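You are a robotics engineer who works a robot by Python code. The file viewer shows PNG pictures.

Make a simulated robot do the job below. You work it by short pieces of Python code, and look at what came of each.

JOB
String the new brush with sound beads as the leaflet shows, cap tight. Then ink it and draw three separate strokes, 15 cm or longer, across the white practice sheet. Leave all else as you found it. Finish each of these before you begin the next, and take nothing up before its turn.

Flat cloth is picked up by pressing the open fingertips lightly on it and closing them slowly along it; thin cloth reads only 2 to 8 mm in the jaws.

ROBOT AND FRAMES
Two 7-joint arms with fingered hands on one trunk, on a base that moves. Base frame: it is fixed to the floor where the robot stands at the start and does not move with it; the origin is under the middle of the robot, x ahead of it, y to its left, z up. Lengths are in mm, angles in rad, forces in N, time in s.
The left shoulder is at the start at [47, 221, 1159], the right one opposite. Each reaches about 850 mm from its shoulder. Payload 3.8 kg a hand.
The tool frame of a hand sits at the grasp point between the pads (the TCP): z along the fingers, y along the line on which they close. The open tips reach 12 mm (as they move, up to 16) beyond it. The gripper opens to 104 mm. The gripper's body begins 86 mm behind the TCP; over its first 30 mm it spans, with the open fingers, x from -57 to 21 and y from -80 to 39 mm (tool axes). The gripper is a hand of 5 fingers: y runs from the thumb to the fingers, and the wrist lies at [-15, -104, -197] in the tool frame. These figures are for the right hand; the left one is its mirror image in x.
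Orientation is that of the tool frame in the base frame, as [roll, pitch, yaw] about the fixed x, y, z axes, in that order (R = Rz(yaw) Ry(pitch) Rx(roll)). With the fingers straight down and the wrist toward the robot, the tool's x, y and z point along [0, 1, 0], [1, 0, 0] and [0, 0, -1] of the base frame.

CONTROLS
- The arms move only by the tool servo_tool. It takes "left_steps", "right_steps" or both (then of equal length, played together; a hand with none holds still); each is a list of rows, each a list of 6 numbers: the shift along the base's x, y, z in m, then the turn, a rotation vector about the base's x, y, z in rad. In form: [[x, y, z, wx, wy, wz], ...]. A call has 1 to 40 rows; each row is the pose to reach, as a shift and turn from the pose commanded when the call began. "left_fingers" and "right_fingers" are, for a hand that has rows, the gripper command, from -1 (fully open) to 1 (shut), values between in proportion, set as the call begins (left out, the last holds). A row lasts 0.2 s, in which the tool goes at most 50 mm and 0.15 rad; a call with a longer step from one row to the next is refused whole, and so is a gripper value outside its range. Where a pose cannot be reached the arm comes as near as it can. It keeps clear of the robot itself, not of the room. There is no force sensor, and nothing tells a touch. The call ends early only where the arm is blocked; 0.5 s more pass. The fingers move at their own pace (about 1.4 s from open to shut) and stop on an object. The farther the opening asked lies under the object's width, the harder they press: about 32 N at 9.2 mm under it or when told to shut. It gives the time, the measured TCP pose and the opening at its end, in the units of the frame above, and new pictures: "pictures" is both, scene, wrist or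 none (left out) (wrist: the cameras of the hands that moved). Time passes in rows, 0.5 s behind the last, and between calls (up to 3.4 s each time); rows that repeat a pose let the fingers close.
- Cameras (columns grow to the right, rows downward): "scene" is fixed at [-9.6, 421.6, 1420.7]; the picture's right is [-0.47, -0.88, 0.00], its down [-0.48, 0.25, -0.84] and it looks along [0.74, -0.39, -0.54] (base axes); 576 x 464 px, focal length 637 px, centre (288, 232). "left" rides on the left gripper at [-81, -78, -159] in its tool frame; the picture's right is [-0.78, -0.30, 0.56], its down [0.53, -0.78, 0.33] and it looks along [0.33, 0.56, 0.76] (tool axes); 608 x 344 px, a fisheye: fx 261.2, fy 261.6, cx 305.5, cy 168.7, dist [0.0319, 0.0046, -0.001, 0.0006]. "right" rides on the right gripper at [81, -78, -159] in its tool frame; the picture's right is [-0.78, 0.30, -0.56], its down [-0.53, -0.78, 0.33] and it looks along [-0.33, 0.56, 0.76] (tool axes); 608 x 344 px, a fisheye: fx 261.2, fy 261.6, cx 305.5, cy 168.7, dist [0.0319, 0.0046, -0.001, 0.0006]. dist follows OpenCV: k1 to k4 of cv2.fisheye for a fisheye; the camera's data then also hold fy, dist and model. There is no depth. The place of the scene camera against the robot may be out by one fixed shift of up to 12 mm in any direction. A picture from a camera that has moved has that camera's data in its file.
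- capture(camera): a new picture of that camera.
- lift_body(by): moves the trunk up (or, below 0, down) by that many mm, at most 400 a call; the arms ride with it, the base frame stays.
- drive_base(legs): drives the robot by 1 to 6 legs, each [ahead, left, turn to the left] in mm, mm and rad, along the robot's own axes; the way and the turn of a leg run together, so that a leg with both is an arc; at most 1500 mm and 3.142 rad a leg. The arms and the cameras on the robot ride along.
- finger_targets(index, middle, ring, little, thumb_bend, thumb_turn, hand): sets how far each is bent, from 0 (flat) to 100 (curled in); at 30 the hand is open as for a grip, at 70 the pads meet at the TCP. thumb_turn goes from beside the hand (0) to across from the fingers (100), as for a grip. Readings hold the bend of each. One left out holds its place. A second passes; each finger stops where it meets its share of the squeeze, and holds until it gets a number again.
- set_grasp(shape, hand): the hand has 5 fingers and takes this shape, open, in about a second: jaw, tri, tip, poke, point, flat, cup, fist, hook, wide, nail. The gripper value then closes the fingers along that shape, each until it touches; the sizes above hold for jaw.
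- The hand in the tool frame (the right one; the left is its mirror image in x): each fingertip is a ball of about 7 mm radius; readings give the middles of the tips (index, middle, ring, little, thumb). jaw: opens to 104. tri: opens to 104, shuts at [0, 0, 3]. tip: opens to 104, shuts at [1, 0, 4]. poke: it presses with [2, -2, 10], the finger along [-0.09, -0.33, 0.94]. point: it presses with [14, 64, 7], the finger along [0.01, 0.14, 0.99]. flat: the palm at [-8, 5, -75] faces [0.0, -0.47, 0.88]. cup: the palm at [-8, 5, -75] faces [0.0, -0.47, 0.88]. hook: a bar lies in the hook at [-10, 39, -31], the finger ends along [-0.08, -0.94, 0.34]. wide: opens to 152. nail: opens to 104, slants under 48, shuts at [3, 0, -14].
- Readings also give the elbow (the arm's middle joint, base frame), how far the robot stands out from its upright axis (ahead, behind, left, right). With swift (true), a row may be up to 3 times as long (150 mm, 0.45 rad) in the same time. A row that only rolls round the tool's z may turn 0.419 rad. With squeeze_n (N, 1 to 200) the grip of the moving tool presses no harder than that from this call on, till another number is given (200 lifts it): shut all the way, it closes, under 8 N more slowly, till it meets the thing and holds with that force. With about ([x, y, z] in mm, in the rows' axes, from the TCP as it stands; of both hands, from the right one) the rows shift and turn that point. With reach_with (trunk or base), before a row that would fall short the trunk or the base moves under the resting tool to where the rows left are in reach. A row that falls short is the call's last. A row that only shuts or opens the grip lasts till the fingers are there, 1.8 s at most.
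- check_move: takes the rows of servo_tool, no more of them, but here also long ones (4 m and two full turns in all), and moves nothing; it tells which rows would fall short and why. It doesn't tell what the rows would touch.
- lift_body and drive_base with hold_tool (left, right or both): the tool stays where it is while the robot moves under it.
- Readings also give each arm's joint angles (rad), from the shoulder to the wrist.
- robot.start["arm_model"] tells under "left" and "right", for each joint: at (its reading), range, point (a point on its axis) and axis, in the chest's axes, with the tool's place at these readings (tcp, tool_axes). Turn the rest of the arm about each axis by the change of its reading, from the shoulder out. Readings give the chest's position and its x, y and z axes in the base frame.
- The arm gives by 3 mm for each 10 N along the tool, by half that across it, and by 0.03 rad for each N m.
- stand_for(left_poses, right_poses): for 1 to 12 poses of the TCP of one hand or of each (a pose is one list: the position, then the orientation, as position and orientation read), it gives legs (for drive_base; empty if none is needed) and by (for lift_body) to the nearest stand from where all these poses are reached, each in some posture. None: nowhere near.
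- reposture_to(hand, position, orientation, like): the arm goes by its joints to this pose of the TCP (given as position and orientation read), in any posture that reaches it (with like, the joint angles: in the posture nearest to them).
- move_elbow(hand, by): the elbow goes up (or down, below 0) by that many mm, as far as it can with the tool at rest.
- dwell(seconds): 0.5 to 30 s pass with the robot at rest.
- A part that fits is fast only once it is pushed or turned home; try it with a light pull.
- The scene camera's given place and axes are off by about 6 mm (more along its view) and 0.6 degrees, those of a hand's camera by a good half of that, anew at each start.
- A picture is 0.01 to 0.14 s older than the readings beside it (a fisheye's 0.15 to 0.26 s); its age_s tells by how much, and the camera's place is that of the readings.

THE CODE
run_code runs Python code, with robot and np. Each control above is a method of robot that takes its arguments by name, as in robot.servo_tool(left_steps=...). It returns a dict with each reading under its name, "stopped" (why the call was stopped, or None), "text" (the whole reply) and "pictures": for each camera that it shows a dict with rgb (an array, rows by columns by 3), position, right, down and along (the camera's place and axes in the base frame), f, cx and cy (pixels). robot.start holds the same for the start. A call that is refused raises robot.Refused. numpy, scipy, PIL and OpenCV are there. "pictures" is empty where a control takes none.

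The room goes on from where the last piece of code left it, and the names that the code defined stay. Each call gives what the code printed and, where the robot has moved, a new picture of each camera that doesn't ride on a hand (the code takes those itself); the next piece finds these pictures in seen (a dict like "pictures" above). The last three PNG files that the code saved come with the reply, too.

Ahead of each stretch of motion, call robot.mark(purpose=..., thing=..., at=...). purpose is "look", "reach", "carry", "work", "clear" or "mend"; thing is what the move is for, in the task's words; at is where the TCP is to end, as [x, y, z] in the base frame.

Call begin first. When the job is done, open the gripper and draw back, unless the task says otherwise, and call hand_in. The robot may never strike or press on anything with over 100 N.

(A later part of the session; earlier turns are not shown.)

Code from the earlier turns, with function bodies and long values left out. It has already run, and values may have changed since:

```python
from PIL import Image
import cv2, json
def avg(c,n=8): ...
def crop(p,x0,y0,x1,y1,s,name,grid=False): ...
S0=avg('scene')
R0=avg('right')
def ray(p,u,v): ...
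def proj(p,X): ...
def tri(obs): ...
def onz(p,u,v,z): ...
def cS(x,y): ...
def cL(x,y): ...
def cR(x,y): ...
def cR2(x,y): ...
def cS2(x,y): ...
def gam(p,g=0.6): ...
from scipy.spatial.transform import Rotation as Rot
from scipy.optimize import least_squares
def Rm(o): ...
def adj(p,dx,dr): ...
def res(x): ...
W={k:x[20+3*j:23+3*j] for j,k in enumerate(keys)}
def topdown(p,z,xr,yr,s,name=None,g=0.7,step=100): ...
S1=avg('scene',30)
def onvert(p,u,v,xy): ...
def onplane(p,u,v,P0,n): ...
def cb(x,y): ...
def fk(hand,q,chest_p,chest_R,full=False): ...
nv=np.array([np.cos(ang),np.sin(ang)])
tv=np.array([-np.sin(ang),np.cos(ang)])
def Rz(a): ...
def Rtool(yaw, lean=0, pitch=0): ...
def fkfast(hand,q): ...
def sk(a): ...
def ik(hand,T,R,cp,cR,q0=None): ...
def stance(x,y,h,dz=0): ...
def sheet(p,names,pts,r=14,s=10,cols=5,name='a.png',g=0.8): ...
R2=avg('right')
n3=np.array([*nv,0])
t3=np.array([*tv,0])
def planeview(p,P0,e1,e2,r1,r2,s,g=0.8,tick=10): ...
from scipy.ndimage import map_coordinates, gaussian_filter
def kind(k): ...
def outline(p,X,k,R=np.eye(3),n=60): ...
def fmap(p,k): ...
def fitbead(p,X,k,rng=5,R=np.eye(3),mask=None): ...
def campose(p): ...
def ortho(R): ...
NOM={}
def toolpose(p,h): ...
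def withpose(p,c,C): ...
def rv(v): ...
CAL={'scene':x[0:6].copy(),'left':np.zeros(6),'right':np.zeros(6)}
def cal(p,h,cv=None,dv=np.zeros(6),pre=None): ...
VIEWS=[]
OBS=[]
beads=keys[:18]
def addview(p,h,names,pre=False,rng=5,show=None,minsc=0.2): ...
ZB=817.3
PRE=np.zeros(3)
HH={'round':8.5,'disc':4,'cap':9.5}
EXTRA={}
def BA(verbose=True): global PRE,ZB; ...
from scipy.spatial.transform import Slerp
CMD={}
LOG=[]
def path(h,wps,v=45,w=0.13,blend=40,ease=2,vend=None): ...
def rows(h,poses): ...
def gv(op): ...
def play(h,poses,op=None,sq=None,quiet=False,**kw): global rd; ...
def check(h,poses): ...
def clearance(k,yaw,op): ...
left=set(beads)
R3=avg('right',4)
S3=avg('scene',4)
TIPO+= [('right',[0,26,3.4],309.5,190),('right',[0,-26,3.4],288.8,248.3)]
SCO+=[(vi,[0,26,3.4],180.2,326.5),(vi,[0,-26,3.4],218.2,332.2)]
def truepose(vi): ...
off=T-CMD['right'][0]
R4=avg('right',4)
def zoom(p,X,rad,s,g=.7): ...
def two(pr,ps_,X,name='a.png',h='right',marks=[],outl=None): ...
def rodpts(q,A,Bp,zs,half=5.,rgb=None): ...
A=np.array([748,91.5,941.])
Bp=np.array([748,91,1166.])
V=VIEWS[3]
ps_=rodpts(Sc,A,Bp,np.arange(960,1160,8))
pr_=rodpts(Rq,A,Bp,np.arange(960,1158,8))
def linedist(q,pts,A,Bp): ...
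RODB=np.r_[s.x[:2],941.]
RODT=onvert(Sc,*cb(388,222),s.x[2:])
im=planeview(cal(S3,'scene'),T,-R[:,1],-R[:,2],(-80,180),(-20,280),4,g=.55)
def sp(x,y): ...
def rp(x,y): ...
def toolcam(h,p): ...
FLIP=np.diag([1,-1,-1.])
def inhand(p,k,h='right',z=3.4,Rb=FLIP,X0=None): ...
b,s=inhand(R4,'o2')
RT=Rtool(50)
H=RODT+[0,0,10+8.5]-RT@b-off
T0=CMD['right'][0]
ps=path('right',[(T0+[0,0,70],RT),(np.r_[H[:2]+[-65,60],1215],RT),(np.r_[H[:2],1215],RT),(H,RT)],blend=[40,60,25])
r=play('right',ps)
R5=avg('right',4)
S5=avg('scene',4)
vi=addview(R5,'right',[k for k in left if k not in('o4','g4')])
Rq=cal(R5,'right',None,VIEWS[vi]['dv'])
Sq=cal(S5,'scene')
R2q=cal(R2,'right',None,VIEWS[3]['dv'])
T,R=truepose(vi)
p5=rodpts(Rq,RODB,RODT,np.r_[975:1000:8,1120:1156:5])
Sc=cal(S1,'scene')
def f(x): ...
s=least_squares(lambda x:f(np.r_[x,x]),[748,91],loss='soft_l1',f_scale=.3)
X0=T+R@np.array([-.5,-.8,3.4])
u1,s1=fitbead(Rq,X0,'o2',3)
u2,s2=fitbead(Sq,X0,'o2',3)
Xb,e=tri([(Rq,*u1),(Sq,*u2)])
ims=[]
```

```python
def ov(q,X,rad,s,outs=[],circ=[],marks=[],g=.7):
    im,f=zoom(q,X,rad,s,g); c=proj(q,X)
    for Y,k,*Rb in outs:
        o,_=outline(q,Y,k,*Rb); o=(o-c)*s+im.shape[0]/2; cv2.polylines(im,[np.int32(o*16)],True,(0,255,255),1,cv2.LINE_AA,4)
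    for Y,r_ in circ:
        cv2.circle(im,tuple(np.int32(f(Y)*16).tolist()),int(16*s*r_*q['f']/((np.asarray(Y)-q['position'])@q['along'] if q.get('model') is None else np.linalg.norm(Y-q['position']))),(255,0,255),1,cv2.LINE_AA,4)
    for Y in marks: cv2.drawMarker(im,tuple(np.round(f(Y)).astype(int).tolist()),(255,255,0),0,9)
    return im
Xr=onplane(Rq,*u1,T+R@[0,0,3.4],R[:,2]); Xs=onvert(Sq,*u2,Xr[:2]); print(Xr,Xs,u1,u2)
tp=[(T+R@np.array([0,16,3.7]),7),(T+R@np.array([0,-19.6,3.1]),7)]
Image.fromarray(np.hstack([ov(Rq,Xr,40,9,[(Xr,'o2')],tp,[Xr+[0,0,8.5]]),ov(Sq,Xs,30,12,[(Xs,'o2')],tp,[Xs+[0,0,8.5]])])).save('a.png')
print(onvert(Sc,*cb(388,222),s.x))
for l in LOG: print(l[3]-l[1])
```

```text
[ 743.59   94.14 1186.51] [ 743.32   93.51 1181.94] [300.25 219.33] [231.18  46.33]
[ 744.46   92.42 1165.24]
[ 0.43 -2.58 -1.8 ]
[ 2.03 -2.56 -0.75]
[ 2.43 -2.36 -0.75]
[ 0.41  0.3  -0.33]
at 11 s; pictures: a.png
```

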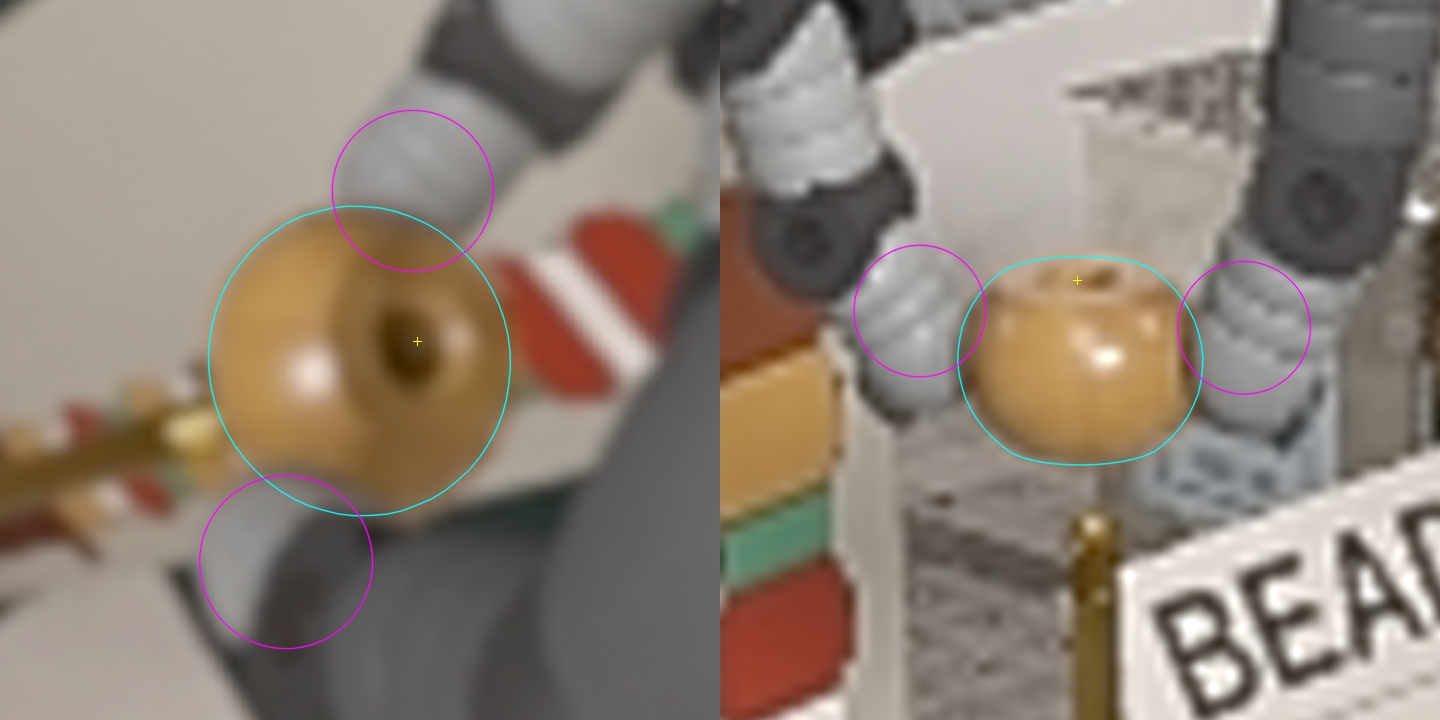

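```python
FS={'scene':0.,'left':0.,'right':0.}
_cal=cal
def fscale(q,e):
    q=dict(q); q['f']=q['f']*(1+e/1000)
    if 'fy' in q: q['fy']=q['fy']*(1+e/1000)
    return q
def cal(p,h,cv=None,dv=np.zeros(6),pre=None,fs=None):
    return fscale(_cal(p,h,cv,dv,pre),FS[h] if fs is None else fs)
def toolcam(h,p,cv=None,fs=None):
    cv=CAL[h] if cv is None else cv
    return fscale(withpose(p,NOM[h][0]+cv[:3],rv(cv[3:])@NOM[h][1]),FS[h] if fs is None else fs)
FSIG=10
def BA(verbose=True):
    global ZB,PRE
    nV=len(VIEWS); ex=list(EXTRA); hs=['scene','left','right']
    x0=np.concatenate([CAL['scene'],CAL['left'],CAL['right'],PRE,[ZB],[FS[h] for h in hs]]+[v.get('dv',np.zeros(6)) for v in VIEWS]+[W[k][:2] for k in beads]+[EXTRA[k] for k in ex])
    o1=25; o2=o1+6*nV; o3=o2+2*len(beads)
    byv=[[o for o in OBS if o[0]==i] for i in range(nV)]
    def un(x):
        cv={'scene':x[:6],'left':x[6:12],'right':x[12:18]}
        Wd={k:np.r_[x[o2+2*j:o2+2*j+2],x[21]+HH[kind(k)]] for j,k in enumerate(beads)}
        Wd.update({k:x[o3+3*j:o3+3*j+3] for j,k in enumerate(ex)})
        return cv,Wd,dict(zip(hs,x[22:25]))
    def res(x,det=False):
        cv,Wd,fs=un(x); r=[x[:3]/8,x[3:6]/7,x[6:9]/2.2,x[9:12]/4,x[12:15]/2.2,x[15:18]/4,x[18:21]/[2,2,2],x[22:25]/FSIG]; D=[]; D2=[]
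        for i,v in enumerate(VIEWS):
            dv=x[o1+6*i:o1+6*i+6]; r.append(dv/[.8,.8,.8,1.5,1.5,1.5])
            if not byv[i]: D.append(0); continue
            q=cal(v['p'],v['h'],cv[v['h']],dv,x[18:21] if v['pre'] else None,fs[v['h']])
            e=proj(q,np.array([Wd[o[1]] for o in byv[i]]))-np.array([o[2:4] for o in byv[i]]); D.append(np.sqrt(np.mean(e**2)))
            r.append((e/np.array([o[4] for o in byv[i]])[:,None]).ravel())
        for h,X,u,v in TIPO:
            r.append((proj(toolcam(h,R0,cv[h],fs[h]),X)-[u,v])/1.0)
        q=cal(S0,'scene',cv['scene'],fs=fs['scene'])
        for vi,X,u,v,*sg in SCO:
            V=VIEWS[vi]; T,R=toolpose(V['p'],V['h']); dv=x[o1+6*vi:o1+6*vi+6]; Xw=T+dv[:3]+rv(dv[3:])@R@np.array(X,float)
            if V['pre']: Xw=Rz(x[20]/1000)@Xw+[x[18],x[19],0]
            D2.append(proj(q,Xw)-[u,v]); r.append(D2[-1]/(sg[0] if sg else 1.0))
        return (D,D2) if det else np.concatenate(r)
    s=least_squares(res,x0,loss='soft_l1',f_scale=2,max_nfev=25); xx=s.x; cv,Wd,fs=un(xx)
    for h in cv: CAL[h]=cv[h].copy(); FS[h]=float(fs[h])
    PRE=xx[18:21].copy(); ZB=xx[21]
    for i,v in enumerate(VIEWS): v['dv']=xx[o1+6*i:o1+6*i+6].copy()
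    for k in beads: W[k]=Wd[k]
    for k in ex: EXTRA[k]=Wd[k].copy()
    if verbose:
        D,D2=res(xx,True)
        print('cost',s.cost,'rms',np.array(D),'\nCAL',CAL,FS,'PRE',PRE,'ZB',ZB); print('sco',np.round(D2,1).tolist())
        print('dv',np.array([v['dv'] for v in VIEWS[1:]]))
SCO.append((6,[-.46,-.85,3.4],231.18,46.5,.35))
FSIG=0.1; BA(); FSIG=10; BA()
```

```text
cost 69.77901401849168 rms [0.19 0.21 0.21 0.26 0.26 0.13 0.26] 
CAL {'scene': array([ 3.45, -4.71,  4.59, -7.28,  4.81, -7.34]), 'left': array([ 0.14, -3.83, -1.61,  0.35,  3.93, -4.78]), 'right': array([ 0.89,  0.09, -0.51, -0.34,  3.11,  0.71])} {'scene': 0.0002910492531922572, 'left': 0.00015641069099546438, 'right': -0.004694385251637493} PRE [-0.57  0.17  0.13] ZB 819.5443347508843
sco [[0.1, 0.6], [0.2, 0.5], [-0.3, -0.1], [0.7, 0.6], [-0.0, 0.6], [-0.4, 1.0], [0.0, 2.3], [-0.1, 0.2], [-0.2, 0.0], [-0.1, -0.9]]
dv [[-0.04 -0.11  0.41  0.28  0.12  0.03]
 [-0.05  0.14  0.17  0.01  1.13 -0.05]
 [-0.42 -0.54 -1.08 -1.52  1.15  0.5 ]
 [-0.04 -0.07  0.11  0.19 -0.12  0.48]
 [ 0.2   0.22  0.08  0.25  0.04 -0.96]
 [ 0.31  0.39  0.09  4.49 -0.6   0.1 ]]
cost 68.61798290637032 rms [0.18 0.21 0.21 0.27 0.26 0.13 0.24] 
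CAL {'scene': array([ 3.06, -4.2 ,  4.61, -7.88,  4.56, -7.55]), 'left': array([ 0.21, -4.02, -1.66,  0.12,  3.63, -5.01]), 'right': array([ 0.79,  0.75,  0.67, -0.82,  1.45,  1.41])} {'scene': 0.5415959948699128, 'left': -0.3333561929250282, 'right': -4.900817319846069} PRE [-0.52  0.19 -0.13] ZB 819.6711937935465
sco [[0.1, 0.7], [0.2, 0.5], [-0.2, 0.0], [0.7, 0.6], [0.0, 0.4], [-0.5, 1.1], [-0.0, 2.3], [-0.2, 0.2], [-0.2, 0.1], [-0.2, -0.7]]
dv [[-0.11 -0.02  0.37  0.21  0.06  0.02]
 [ 0.03  0.05  0.14 -0.22  1.31 -0.31]
 [-0.39 -0.57 -1.03 -1.58  1.08  0.39]
 [-0.04 -0.05  0.08  0.22 -0.1   0.48]
 [ 0.08  0.19  0.21  0.34  0.23 -0.72]
 [ 0.41  0.42  0.03  4.92 -0.89  0.08]]
at 11 s; pictures: none, as the robot has not moved
```

```python
import inspect
src_=None
DVS=np.array([.8,.8,.8,3,3,3])
_ls=least_squares
def BA(verbose=True):
    global ZB,PRE
    nV=len(VIEWS); ex=list(EXTRA); hs=['scene','left','right']
    x0=np.concatenate([CAL['scene'],CAL['left'],CAL['right'],PRE,[ZB],[FS[h] for h in hs]]+[v.get('dv',np.zeros(6)) for v in VIEWS]+[W[k][:2] for k in beads]+[EXTRA[k] for k in ex])
    o1=25; o2=o1+6*nV; o3=o2+2*len(beads)
    byv=[[o for o in OBS if o[0]==i] for i in range(nV)]
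    TP=[toolpose(v['p'],v['h']) if v['h']!='scene' else None for v in VIEWS]
    def un(x):
        cv={'scene':x[:6],'left':x[6:12],'right':x[12:18]}
        Wd={k:np.r_[x[o2+2*j:o2+2*j+2],x[21]+HH[kind(k)]] for j,k in enumerate(beads)}
        Wd.update({k:x[o3+3*j:o3+3*j+3] for j,k in enumerate(ex)})
        return cv,Wd,dict(zip(hs,x[22:25]))
    def res(x,det=False):
        cv,Wd,fs=un(x); r=[x[:3]/8,x[3:6]/7,x[6:9]/2.2,x[9:12]/4,x[12:15]/2.2,x[15:18]/4,x[18:21]/[2,2,2],x[22:25]/FSIG]; D=[]; D2=[]
        for i,v in enumerate(VIEWS):
            dv=x[o1+6*i:o1+6*i+6]; r.append(dv/DVS)
            if not byv[i]: D.append(0); continue
            q=cal(v['p'],v['h'],cv[v['h']],dv,x[18:21] if v['pre'] else None,fs[v['h']])
            e=proj(q,np.array([Wd[o[1]] for o in byv[i]]))-np.array([o[2:4] for o in byv[i]]); D.append(np.sqrt(np.mean(e**2)))
            r.append((e/np.array([o[4] for o in byv[i]])[:,None]).ravel())
        tc={h:toolcam(h,R0,cv[h],fs[h]) for h in hs[1:]}
        for h,X,u,v in TIPO: r.append((proj(tc[h],X)-[u,v])/1.0)
        q=cal(S0,'scene',cv['scene'],fs=fs['scene'])
        for vi,X,u,v,*sg in SCO:
            V=VIEWS[vi]; T,R=TP[vi]; dv=x[o1+6*vi:o1+6*vi+6]; Xw=T+dv[:3]+rv(dv[3:])@R@np.array(X,float)
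            if V['pre']: Xw=Rz(x[20]/1000)@Xw+[x[18],x[19],0]
            D2.append(proj(q,Xw)-[u,v]); r.append(D2[-1]/(sg[0] if sg else 1.0))
        return (D,D2) if det else np.concatenate(r)
    s=least_squares(res,x0,loss='soft_l1',f_scale=2,max_nfev=15); xx=s.x; cv,Wd,fs=un(xx)
    for h in cv: CAL[h]=cv[h].copy(); FS[h]=float(fs[h])
    PRE=xx[18:21].copy(); ZB=xx[21]
    for i,v in enumerate(VIEWS): v['dv']=xx[o1+6*i:o1+6*i+6].copy()
    for k in beads: W[k]=Wd[k]
    for k in ex: EXTRA[k]=Wd[k].copy()
    if verbose:
        D,D2=res(xx,True)
        print('cost',s.cost,'rms',np.array(D),'\nCAL',CAL,FS,'PRE',PRE,'ZB',ZB); print('sco',np.round(D2,1).tolist())
        print('dv',np.array([v['dv'] for v in VIEWS[1:]]))
FSIG=2; BA()
def vq(i): V=VIEWS[i]; return cal(V['p'],V['h'],None,V['dv'],PRE if V['pre'] else None)
Rq=vq(6); R2q=vq(3); Sc=cal(S1,'scene'); Sq=cal(S5,'scene'); T,R=truepose(6)
s=least_squares(f,[748,91,748,91],loss='soft_l1',f_scale=.3); print('free',s.x)
s=least_squares(lambda x:f(np.r_[x,x]),[748,91],loss='soft_l1',f_scale=.3); print('vertical',s.x,s.fun.round(1))
print('tip',onvert(Sc,*cb(388,222),s.x))
Xb,e=tri([(Rq,*u1),(Sq,*u2)]); print('bead',Xb,e,R.T@(Xb-T))
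ims=[]
for q in [Sc,R2q,Rq]:
    ims.append(planeview(q,np.r_[s.x,943.],-t3,n3,(-30,30),(-30,30),8,g=.6))
    cv2.drawMarker(ims[-1],(240,240),(0,255,255),0,15)
Image.fromarray(np.hstack(ims)).save('a.png')
rt=onvert(Sc,*cb(388,222),s.x)
Image.fromarray(np.hstack([ov(Rq,rt,40,9,[(Xb,'o2')],[],[rt-[0,0,z] for z in range(-28,100,7)]),ov(Sq,rt,30,12,[(Xb,'o2')],[],[rt-[0,0,z] for z in range(-28,100,7)])])).save('b.png')
```

```text
cost 63.995108232205126 rms [0.19 0.21 0.2  0.26 0.26 0.13 0.23] 
CAL {'scene': array([ 3.42, -4.54,  4.59, -7.33,  4.76, -7.69]), 'left': array([ 0.38, -4.3 , -1.81,  0.31,  3.38, -4.02]), 'right': array([ 1.14,  0.28, -0.63,  0.66,  2.4 ,  0.7 ])} {'scene': 0.16464882904114858, 'left': -0.17589440561324182, 'right': -1.7626704853058317} PRE [-0.45  0.1   0.17] ZB 820.0994778068076
sco [[0.0, 0.5], [0.1, 0.3], [-0.3, -0.2], [0.6, 0.4], [-0.1, 0.5], [-0.8, 0.8], [-0.3, 1.9], [-0.3, 0.3], [-0.3, 0.2], [-0.0, -0.7]]
dv [[-0.06 -0.05  0.43  0.76  0.14  0.46]
 [-0.01  0.07  0.24  0.33  2.07 -0.54]
 [-0.18 -0.27 -0.73 -3.26  3.04  0.23]
 [-0.07 -0.1   0.08  0.72 -0.23  1.21]
 [ 0.03  0.35  0.09  0.75  0.24 -1.69]
 [ 0.26  0.06 -0.2   7.14 -1.24  0.54]]
free [742.55  93.77 743.18  93.13]
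vertical [742.98  93.44] [-0.   0.1  0.1 -0.   0.2  0.   0.1 -0.  -0.   0.2 -0.4 -0.5  0.8  0.2 -0.1 -0.4 -0.8 -0.4 -0.3  0.3 -1.4 -0.9 -0.5 -0.   0.   0.2  0.2  0.1  0.1
  0.4  0.   0.4 -0.   0.3 -0.1  0.4 -0.   0.3  0.   0.5  0.3  0.5  0.3  0.2  0.1  0.2  0.5 -1.2 -0.3  0.1 -2.5 -0.5 -0.2  0.2 -1.9 -0.4 -0.8 -2.5]
tip [ 742.84   93.1  1167.43]
bead [ 743.73   93.55 1183.59] [array([-0.1,  0.3]), array([-0.2, -0.1])] [-0.72 -0.53  4.05]
at 11 s; pictures: a.png, b.png
```

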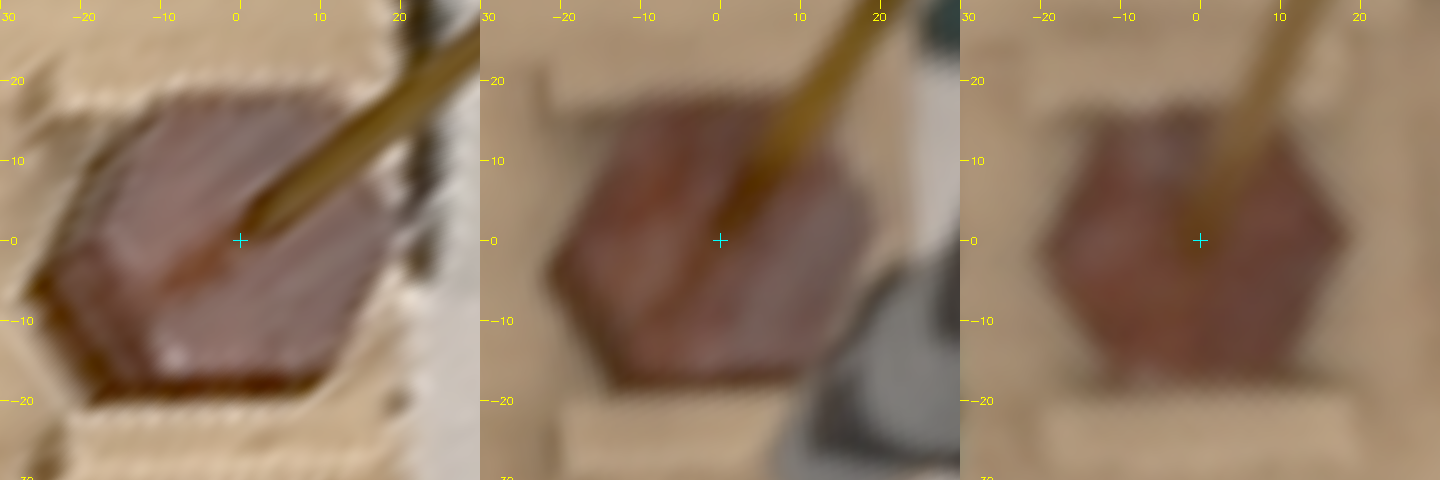

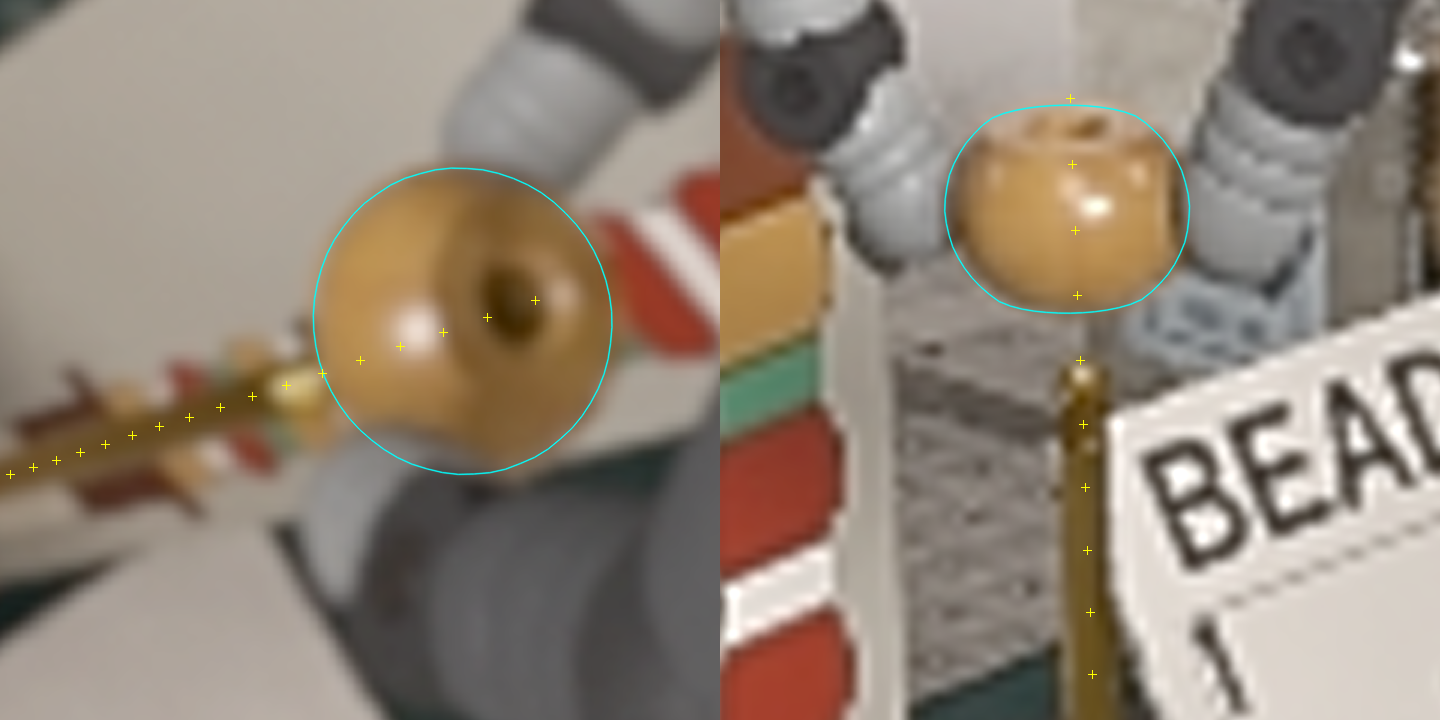

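```python
RODT=np.array([743.0,93.3,1167.4]); RODB=np.array([743.0,93.3,943.]); rod=RODT[:2].copy(); rod3=np.r_[rod,0]
H0=CMD['right'][0].copy(); c=H0+[-.7,-.5,0]
ps=[(c-[0,0,z],RT) for z in(4,10,16,23,30)]
play('right',ps)
R6=avg('right',4); S6=avg('scene',4)
print(inhand(R6,'o2'))
two(R6,S6,RODT-[0,0,10],marks=[RODT])
```

```text
t=12.7 rows=5 pos=[ 745.9   92.8 1157.8] err=[ 2.61 -0.7  -0.63] rot=[ 1.35  4.09 -0.46] open=23.1 tips=[0.4, 17.1, 3.8],[0.6, -20.0, 3.2] stopped=None
(array([-0.66,  0.51,  3.4 ]), np.float64(0.6324468842422832))
at 13 s; pictures: scene, a.png
```

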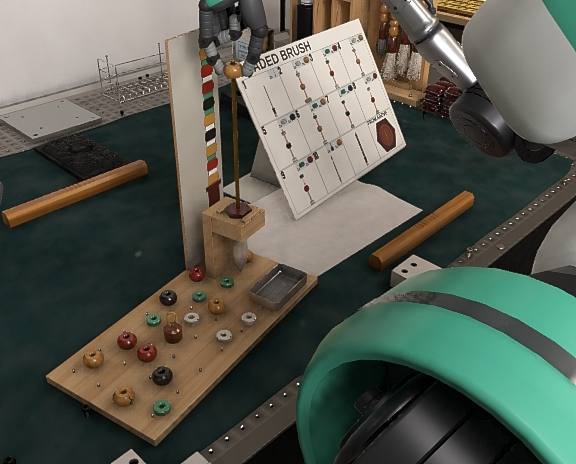

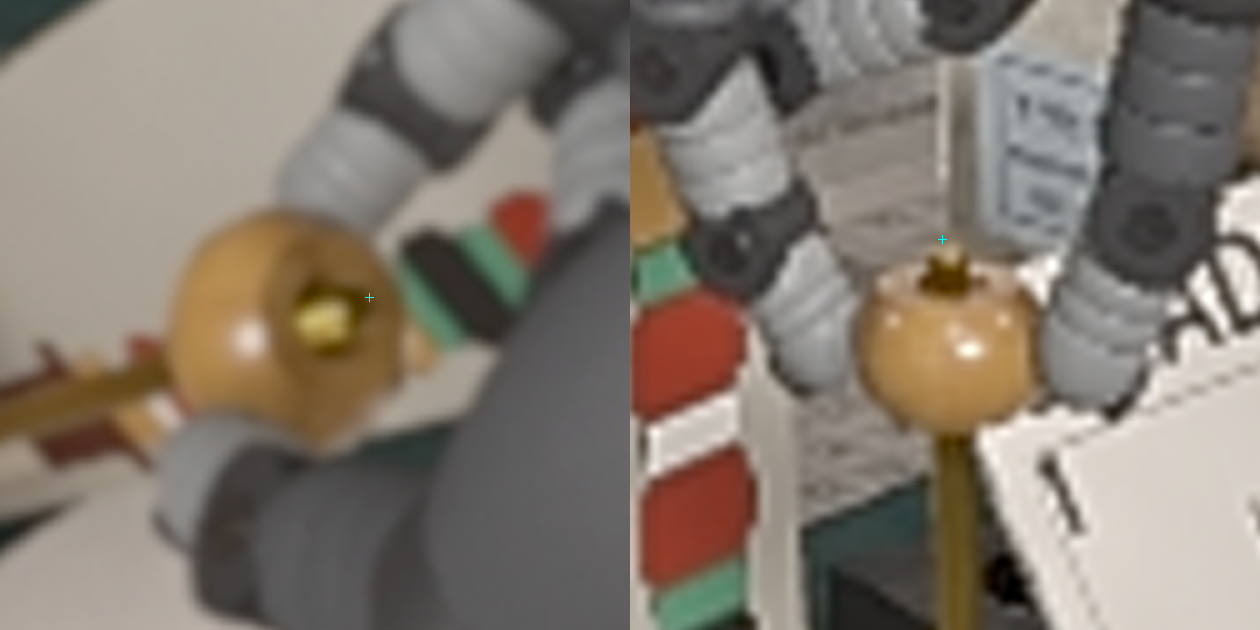

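```python
T5,_=truepose(5); print('hover true-cmd',T5-LOG[0][1],'tip height at grasp',LOG[1][1][2]+(T5-LOG[0][1])[2]-3.4-ZB)
T6,_=truepose(6); print('rod true-cmd',T6-LOG[3][1])
Sc=cal(S1,'scene'); R2q=vq(3); Rq=vq(6)
def nt(X): X=np.asarray(X); return np.round(np.r_[(X[:2]-rod)@nv,(X[:2]-rod)@tv,X[2]],1)
print('block fl top',nt(tri([(Sc,*cb(430,1065)),(R2q,541/2,306/2),(Rq,452/2.4,598/2.4)])[0]))
print('block bl top',nt(tri([(Sc,*cb(235,990)),(R2q,584/2,196/2),(Rq,535/2.4,519/2.4)])[0]))
print('block fr top',nt(tri([(Sc,*cb(550,975)),(Rq,528/2.4,662/2.4)])[0]))
X=tri([(Sc,*cb(430,1065)),(R2q,541/2,306/2),(Rq,452/2.4,598/2.4)])[0]; print('block bottom',onvert(Sc,*cb(437,1132),X[:2]))
print('post fl foot',nt(onz(Sc,*cb(298,1320),ZB)),'bl',nt(onz(Sc,*cb(255,1300),ZB)),'strip foot',nt(onz(Sc,*cb(163,1275),ZB)))
print('strip top l',nt(tri([(Sc,*cb(66,130)),(Rq,806/2.4,358/2.4)])[0]))
for k in ['r3','g4','o4','g3','o3','k2']: print(k,nt(W[k]))
Image.fromarray(np.hstack([planeview(Rq,np.r_[rod,ZB+4],-t3,n3,(-90,90),(-60,120),4,g=.5),planeview(Rq,np.r_[rod,937],-t3,n3,(-90,90),(-60,120),4,g=.5)])).save('a.png')
```

```text
hover true-cmd [ 0.28 -1.2  -0.08] tip height at grasp 6.17181748933001
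rod true-cmd [-0.46  0.38 -0.79]
block fl top [-33.6  31.2 933.3]
block bl top [ 43.8  29.9 935.5]
block fr top [-23.  -38.1 930.7]
block bottom [699.63 107.6  915.38]
post fl foot [ 28.6  30.5 820.1] bl [ 46.6  30.2 820.1] strip foot [ 79.5  36.9 820.1]
strip top l [  88.5   20.8 1179.1]
r3 [ 51.3  44.8 828.6]
g4 [  3.8  29.6 824.1]
o4 [ 16.9 -37.8 828.6]
g3 [ 15.3  81.2 824.1]
o3 [-24.9  88.1 828.6]
k2 [ 46.8 114.6 828.6]
at 13 s; pictures: a.png
```

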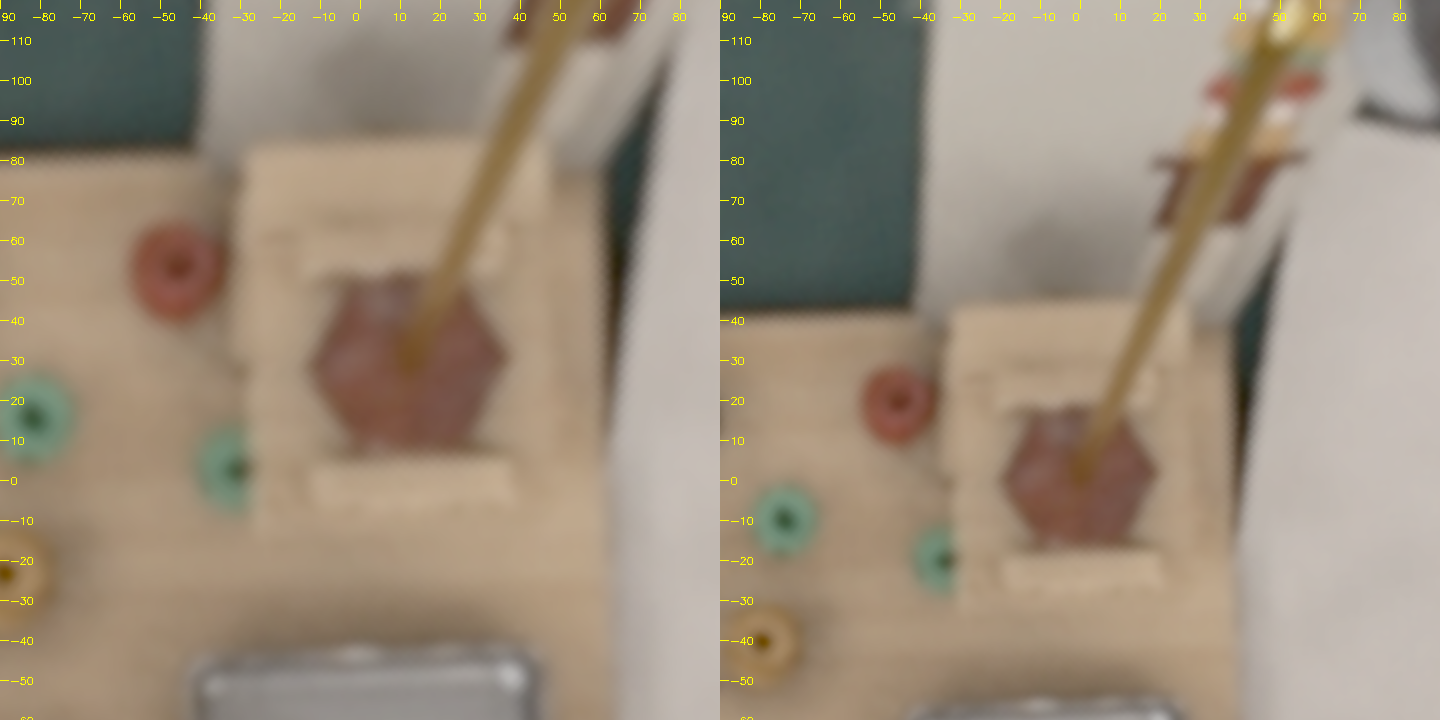

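```python
def capsule(a,b,ra,rb,n=None):
    a=np.array(a,float); b=np.array(b,float); n=n or max(2,int(np.linalg.norm(b-a)/5)+1)
    return [(*(a+(b-a)*t),ra+(rb-ra)*t) for t in np.linspace(0,1,n)]
def handmodel(op,h='right'):
    o=op/2; S={}
    tip=(0,o+7,3.4); dip=(1,o+15,-7); pip=(4,21+o*.95,-33); mcp=(9,30,-78)
    S['index']=capsule(tip,dip,7.2,8.5)+capsule(dip,pip,8.5,9.5)+capsule(pip,mcp,9.5,12)
    tt=(0,-o-7,3.4); ip=(0,-o-14,-13); tm=(0,-24-o*.8,-49); mid=(2,-33,-72); tb=(5,-28,-95)
    S['thumb']=capsule(tt,ip,7.2,9.5)+capsule(ip,tm,9.5,11)+capsule(tm,mid,12,18)+capsule(mid,tb,18,16)
    S['curl']=[]
    for x_,dz in [(-10,0),(-27,-6),(-42,-16)]:
        S['curl']+=capsule((x_-3,28,-80+dz*.3),(x_-1,26,-36+dz),10,9.5)+capsule((x_-1,26,-36+dz),(x_+1,3,-33+dz),9.5,8.5)+capsule((x_+1,3,-33+dz),(x_+2,-5,-48+dz),8.5,7)
    S['palm']=[]
    for x_ in(8,-9,-26,-43): S['palm']+=capsule((x_,26,-88),(x_*.7-5,-8,-112),14,17)+capsule((x_*.7-5,-8,-112),(x_*.5-8,-45,-128),17,22)
    S['wrist']=capsule((-15,-50,-132),(-15,-104,-197),36,36)+capsule((-15-45,-104,-197),(-15+45,-104,-197),30,30)
    S['cam']=[(85,-85,-169,23)]+capsule((80,-88,-172),(20,-80,-165),11,12)
    nm=sum([[k]*len(v) for k,v in S.items()],[]); A=np.array(sum(S.values(),[]),float)
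    if h=='left': A[:,0]*=-1
    return A,np.array(nm)
BOX={'block':([-34,-30,912],[46,31.5,939]),'post':([28,-30,815],[46.5,31,937]),'strip':([79,-62,815],[85,38,1190]),'tin':([-98,-48,815],[-42,42,836])}
STACK=[943+17.]
def obstacles(P,skip=()):
    Q=np.stack([(P[:,:2]-rod)@nv,(P[:,:2]-rod)@tv,P[:,2]],1); D={}
    for k,(a,b) in BOX.items():
        d=np.maximum(np.array(a)-Q,Q-np.array(b)); D[k]=np.linalg.norm(np.maximum(d,0),axis=1)+np.minimum(d.max(1),0)
    rr=np.hypot(Q[:,0],Q[:,1])
    def cyl(r,z0,z1): 
        a=rr-r; b=np.maximum(z0-Q[:,2],Q[:,2]-z1); return np.hypot(np.maximum(a,0),np.maximum(b,0))+np.minimum(np.maximum(a,b),0)
    D['rod']=cyl(3,940,1167.5); D['stack']=cyl(13,940,STACK[0]); D['hair']=np.minimum(np.minimum(cyl(12.5,852,915),cyl(8,838,852)),cyl(4,825,838))
    for j in left:
        if j in skip: continue
        D[j]=np.linalg.norm(P-W[j],axis=1)-(13 if kind(j)!='disc' else 10.5)
        if j=='cap': D[j]=np.minimum(np.linalg.norm(P-W[j]-[0,0,3],axis=1)-15,np.linalg.norm(P-W[j]-[0,0,25],axis=1)-10)
    return {k:v for k,v in D.items() if k not in skip}
def clear(T,R,op,h='right',skip=(),board=False,top=1):
    A,nm=handmodel(op,h); P=A[:,:3]@R.T+T; out=[]
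    D=obstacles(P,skip)
    if board: D['board']=np.where(A[:,2]<-1,P[:,2]-ZB+1,99)
    for k,d in D.items():
        d=d-A[:,3]; i=d.argmin(); out.append((round(float(d[i]),1),k,str(nm[i])))
    out.sort(); return out[0] if top==1 else out[:top]
def clearpath(h,ps,op,skip=()):
    P=[tuple(CMD[h])]+ps; out=[]
    for a,b in zip(P[:-1],P[1:]):
        sl=Slerp([0,1],Rot.from_matrix(np.array([a[1],b[1]])))
        out.append(min(clear(a[0]+(b[0]-a[0])*t,sl(t).as_matrix(),op,h,skip) for t in(.25,.5,.75,1)))
    return out
OFF=np.array([.3,-1.2,-.1])
def fetchpath(k,yaw,zh=858):
    R=Rtool(yaw); Hv=np.r_[W[k][:2]-OFF[:2],zh]; T0,R0_=CMD['right']
    return [(T0,R0_)]+path('right',[(T0+R0_@np.array([125,0,-14.]),R0_),(Hv+[0,0,70],R),(Hv,R)],blend=[55,45])
ps=fetchpath('w2',40)
print(clearpath('right',ps,33)); print(check('right',ps))
robot.mark(purpose='reach',thing='first white disc, after letting the amber bead slide down',at=[*map(float,W['w2'][:2]),829.])
r=play('right',ps,op=33)
R7=avg('right',4); S7=avg('scene',4)
vi=addview(R7,'right',['oX','o1','k1','r1','r2','g1','w2'],show='a.png')
crop(gam(S7,.7),150,150,330,380,5,'b.png')
```

```text
[(13.0, 'rod', 'thumb'), (13.2, 'rod', 'thumb'), (19.4, 'rod', 'curl'), (34.0, 'rod', 'curl'), (57.1, 'rod', 'curl'), (72.2, 'rod', 'curl'), (73.4, 'rod', 'palm'), (74.6, 'rod', 'palm'), (77.2, 'rod', 'palm'), (71.9, 'block', 'curl'), (47.0, 'cap', 'index'), (29.5, 'cap', 'index'), (20.5, 'w2', 'thumb')]
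every row is in reach
right fingertips at the last pose, as now bent (base frame): [[635.0, 186.0, 854.0], [626.0, 168.0, 916.0], [635.0, 154.0, 924.0], [642.0, 144.0, 929.0], [606.0, 163.0, 855.0]]
t=16.6 rows=13 pos=[622.6 175.7 856.6] err=[ 1.93 -0.5  -1.4 ] rot=[-5.25  1.59  0.07] open=33.3 tips=[0.0, 23.8, 4.4],[0.5, -24.6, 2.4] stopped=None
7 oX[-0.5  0.8] o1[-0.2  0.4] k1[-0.2  1.1] r1[-0.1  0.7] r2[-0.6  0.8] g1[-0.5  0.8] w2[-2.  -1.8]
at 17 s; pictures: scene, a.png, b.png
```

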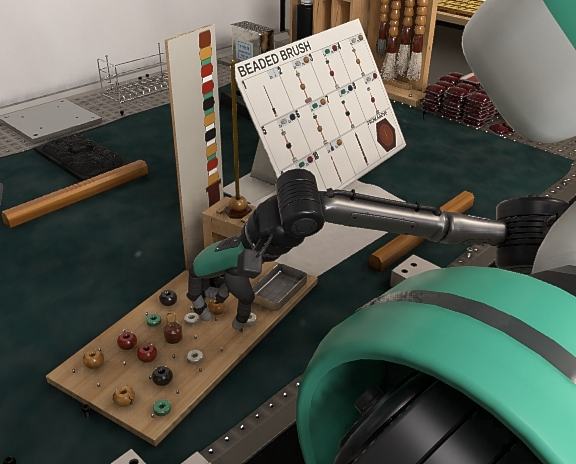

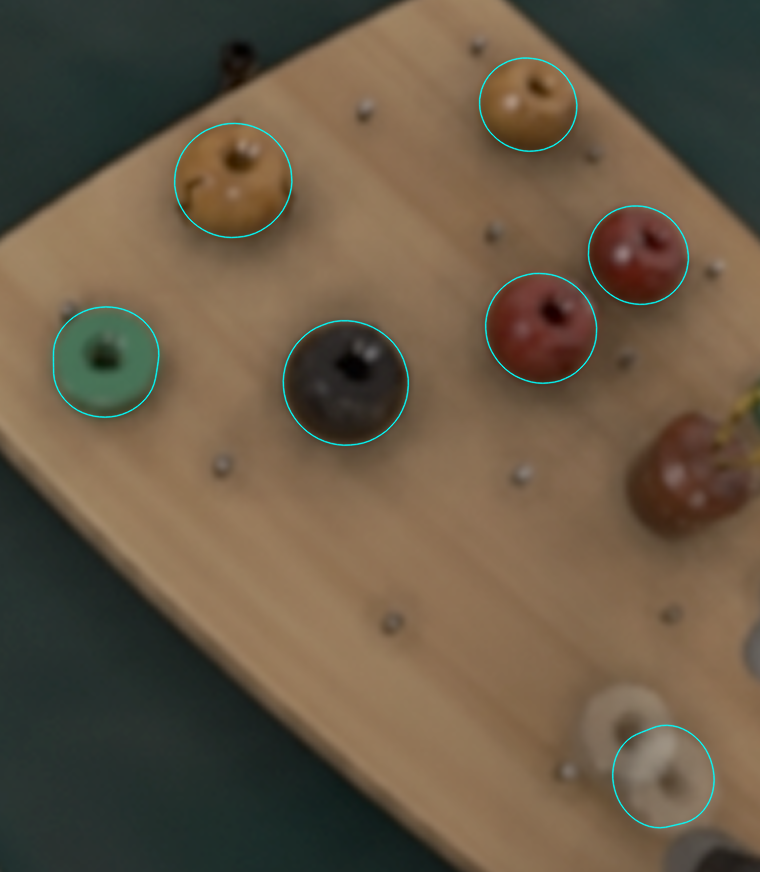

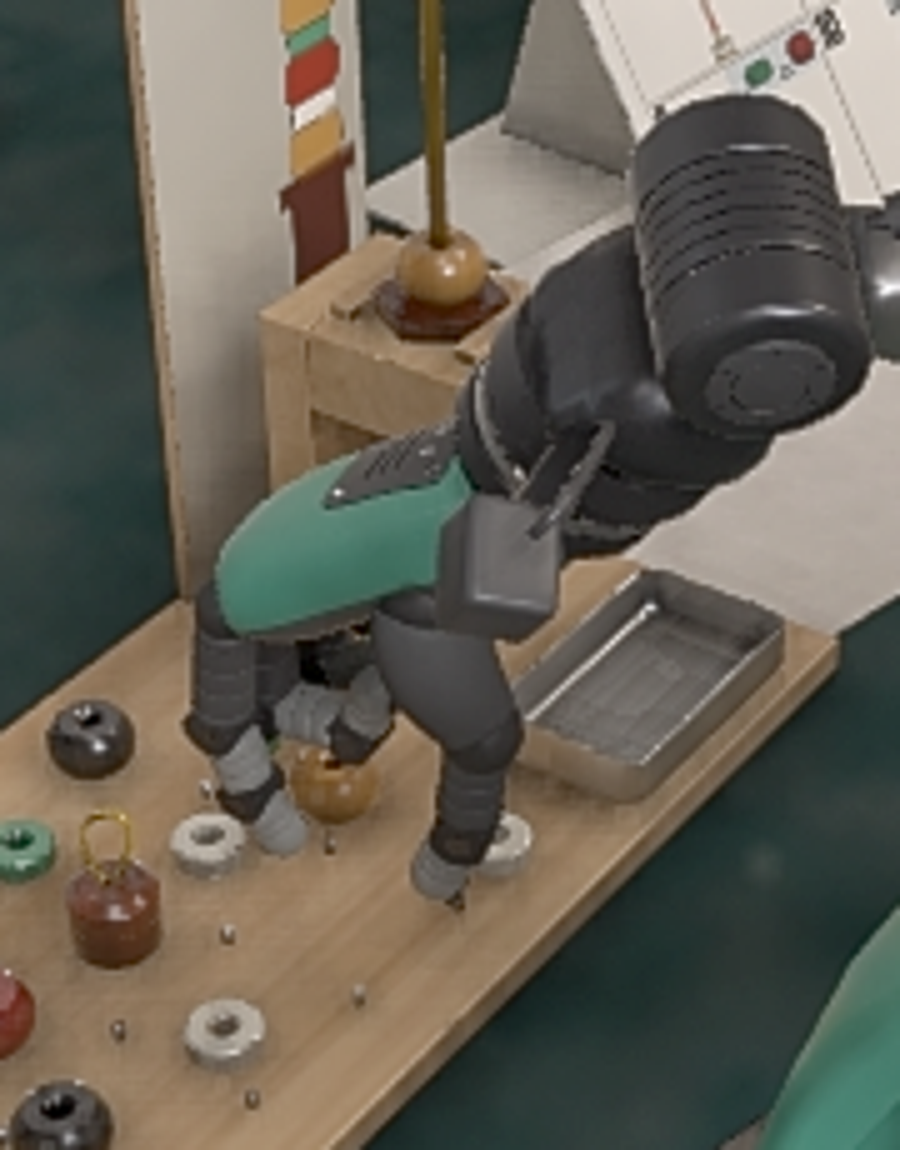

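```python
OBS[:]=[o for o in OBS if not(o[0]==7 and o[1]=='w2')]
R8=avg('right',4); S8=avg('scene',4); L8=avg('left',4); print(robot.capture(camera='scene')['text'])
Sq=cal(S8,'scene')
for k in sorted(left):
    uv,s=fitbead(Sq,W[k],k,3); print(k,np.round(uv-proj(Sq,W[k]),1),round(s,2),end=' | ')
print(); print(onz(Sq,194.7,356.5,ZB+4))
crop(gam(R8,.8),140,40,420,330,4,'a.png',True); crop(gam(S8,.8),40,245,325,450,4.5,'b.png',True); crop(gam(L8,.8),420,0,608,190,5,'c.png',True)
```

```text
taken
cap [ 0.3 -0.1] 0.46 | g1 [ 0.2 -0. ] 0.64 | g2 [-0.1 -0.1] 0.63 | g3 [ 2.  -1.1] 0.13 | g4 [1.9 3.3] 0.14 | k1 [-0.2  0.3] 0.76 | k2 [-0.2 -0.1] 0.79 | o1 [ 0.  -0.1] 0.58 | o3 [-0.2  0.6] 0.68 | o4 [-0.9  3. ] 0.19 | oX [-0.2  0.3] 0.64 | r1 [-0.2 -0.2] 0.7 | r2 [-0.1  0.1] 0.69 | r3 [-3.   3.6] 0.02 | w1 [0.1 0. ] 0.53 | w2 [ 1.1 -1.6] 0.05 | w3 [ 0.5 -0.1] 0.3 | 
[601.41 225.35 824.1 ]
at 17 s; pictures: a.png, b.png, c.png
```

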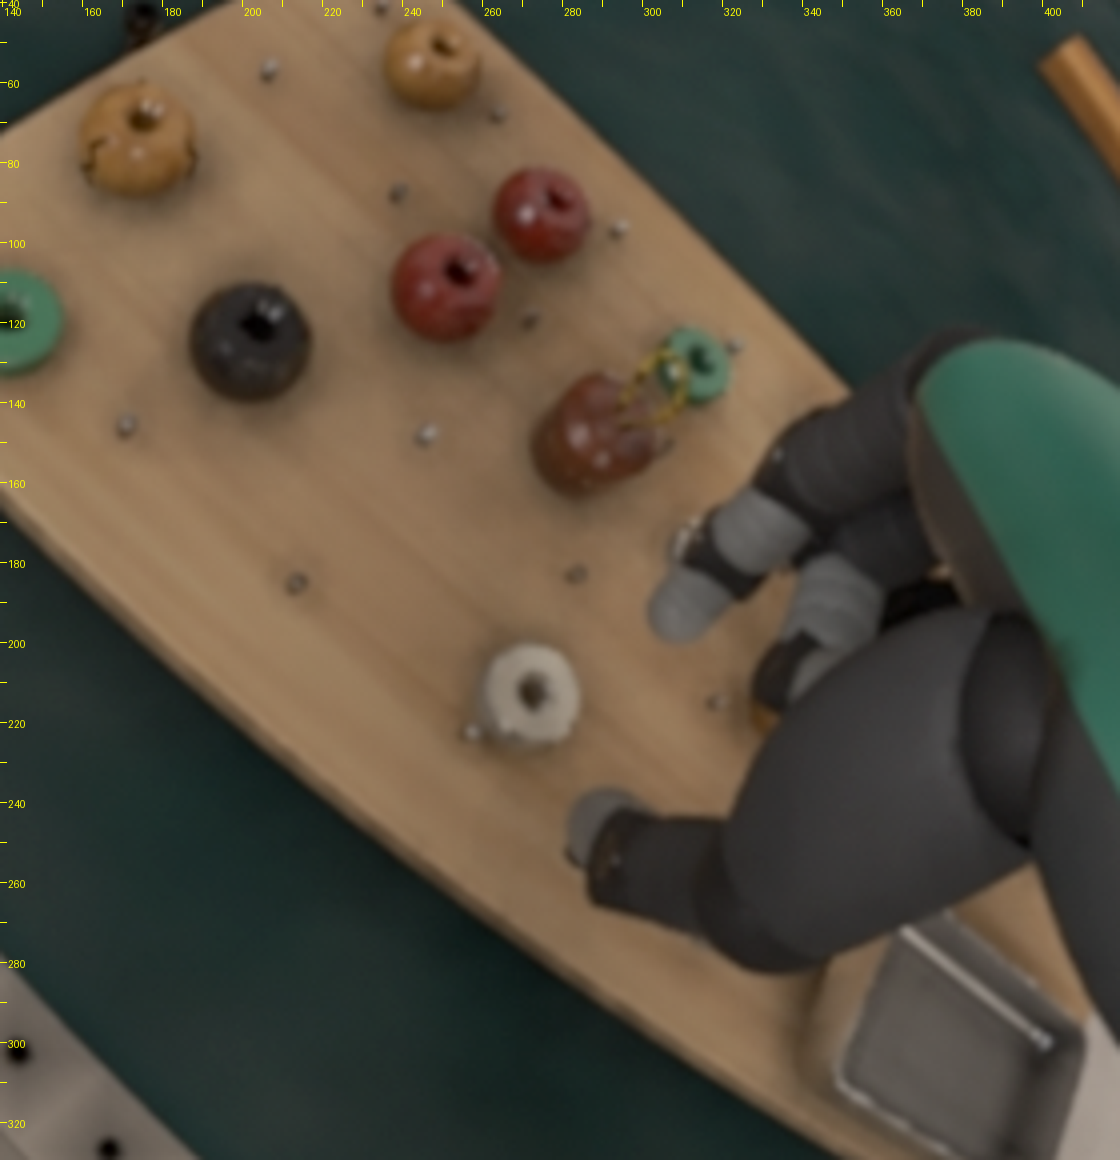

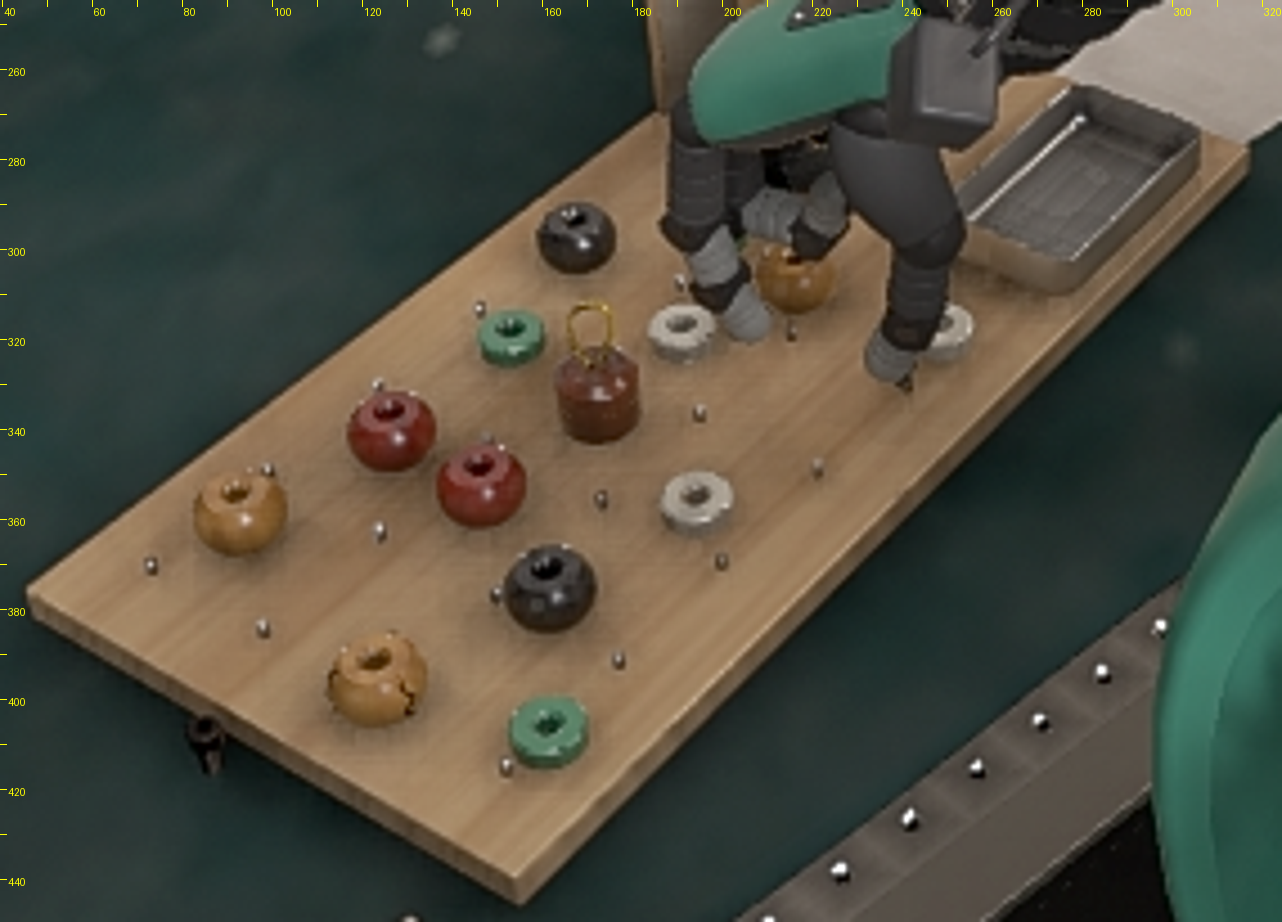

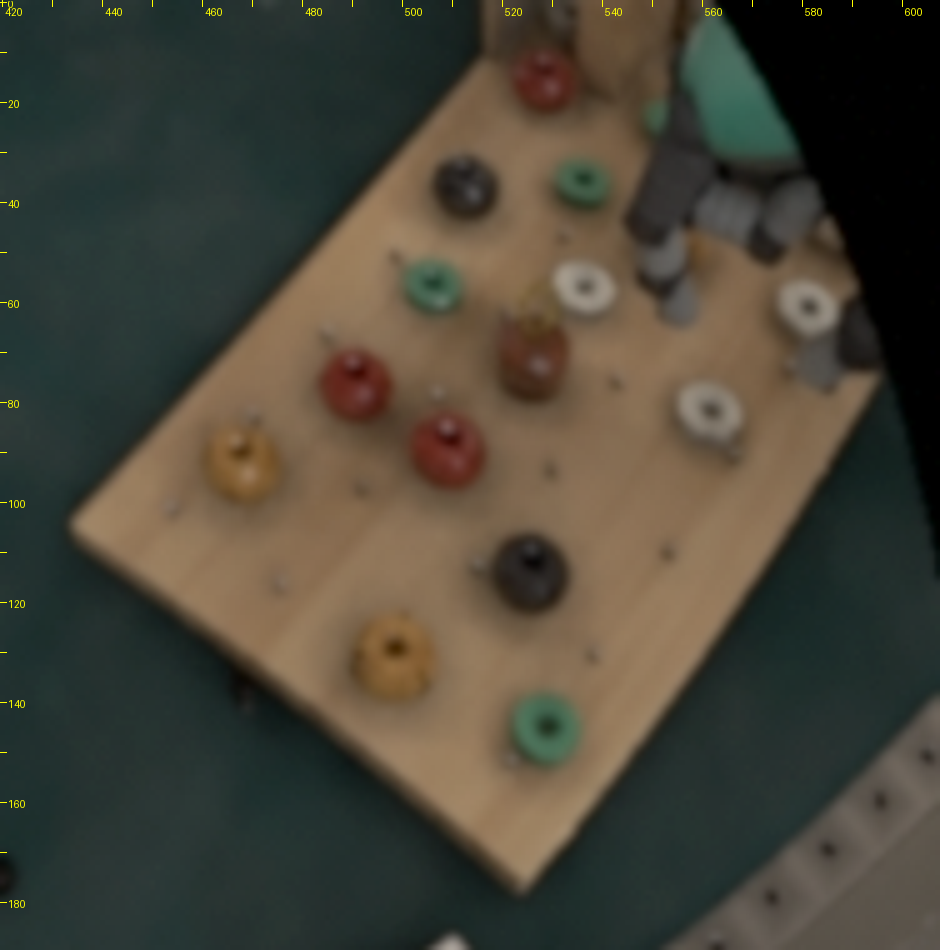

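```python
print(nt(onz(cal(L8,'left'),532.5,2.5,ZB+4)), R8['age_s'],S8['age_s'])
r=robot.dwell(seconds=0.5); print(r['clock'])
R8=avg('right',4); S8=avg('scene',4); L8=avg('left',4)
crop(gam(R8,.8),140,40,420,330,3,'a.png',True); crop(gam(S8,.8),40,245,325,450,3.5,'b.png',True); crop(gam(L8,.5),500,0,570,50,12,'c.png',True)
```

```text
[ 65.7  -2.7 824.1] 0.218 0.091
17.4
at 17 s; pictures: scene, a.png, b.png, c.png
```

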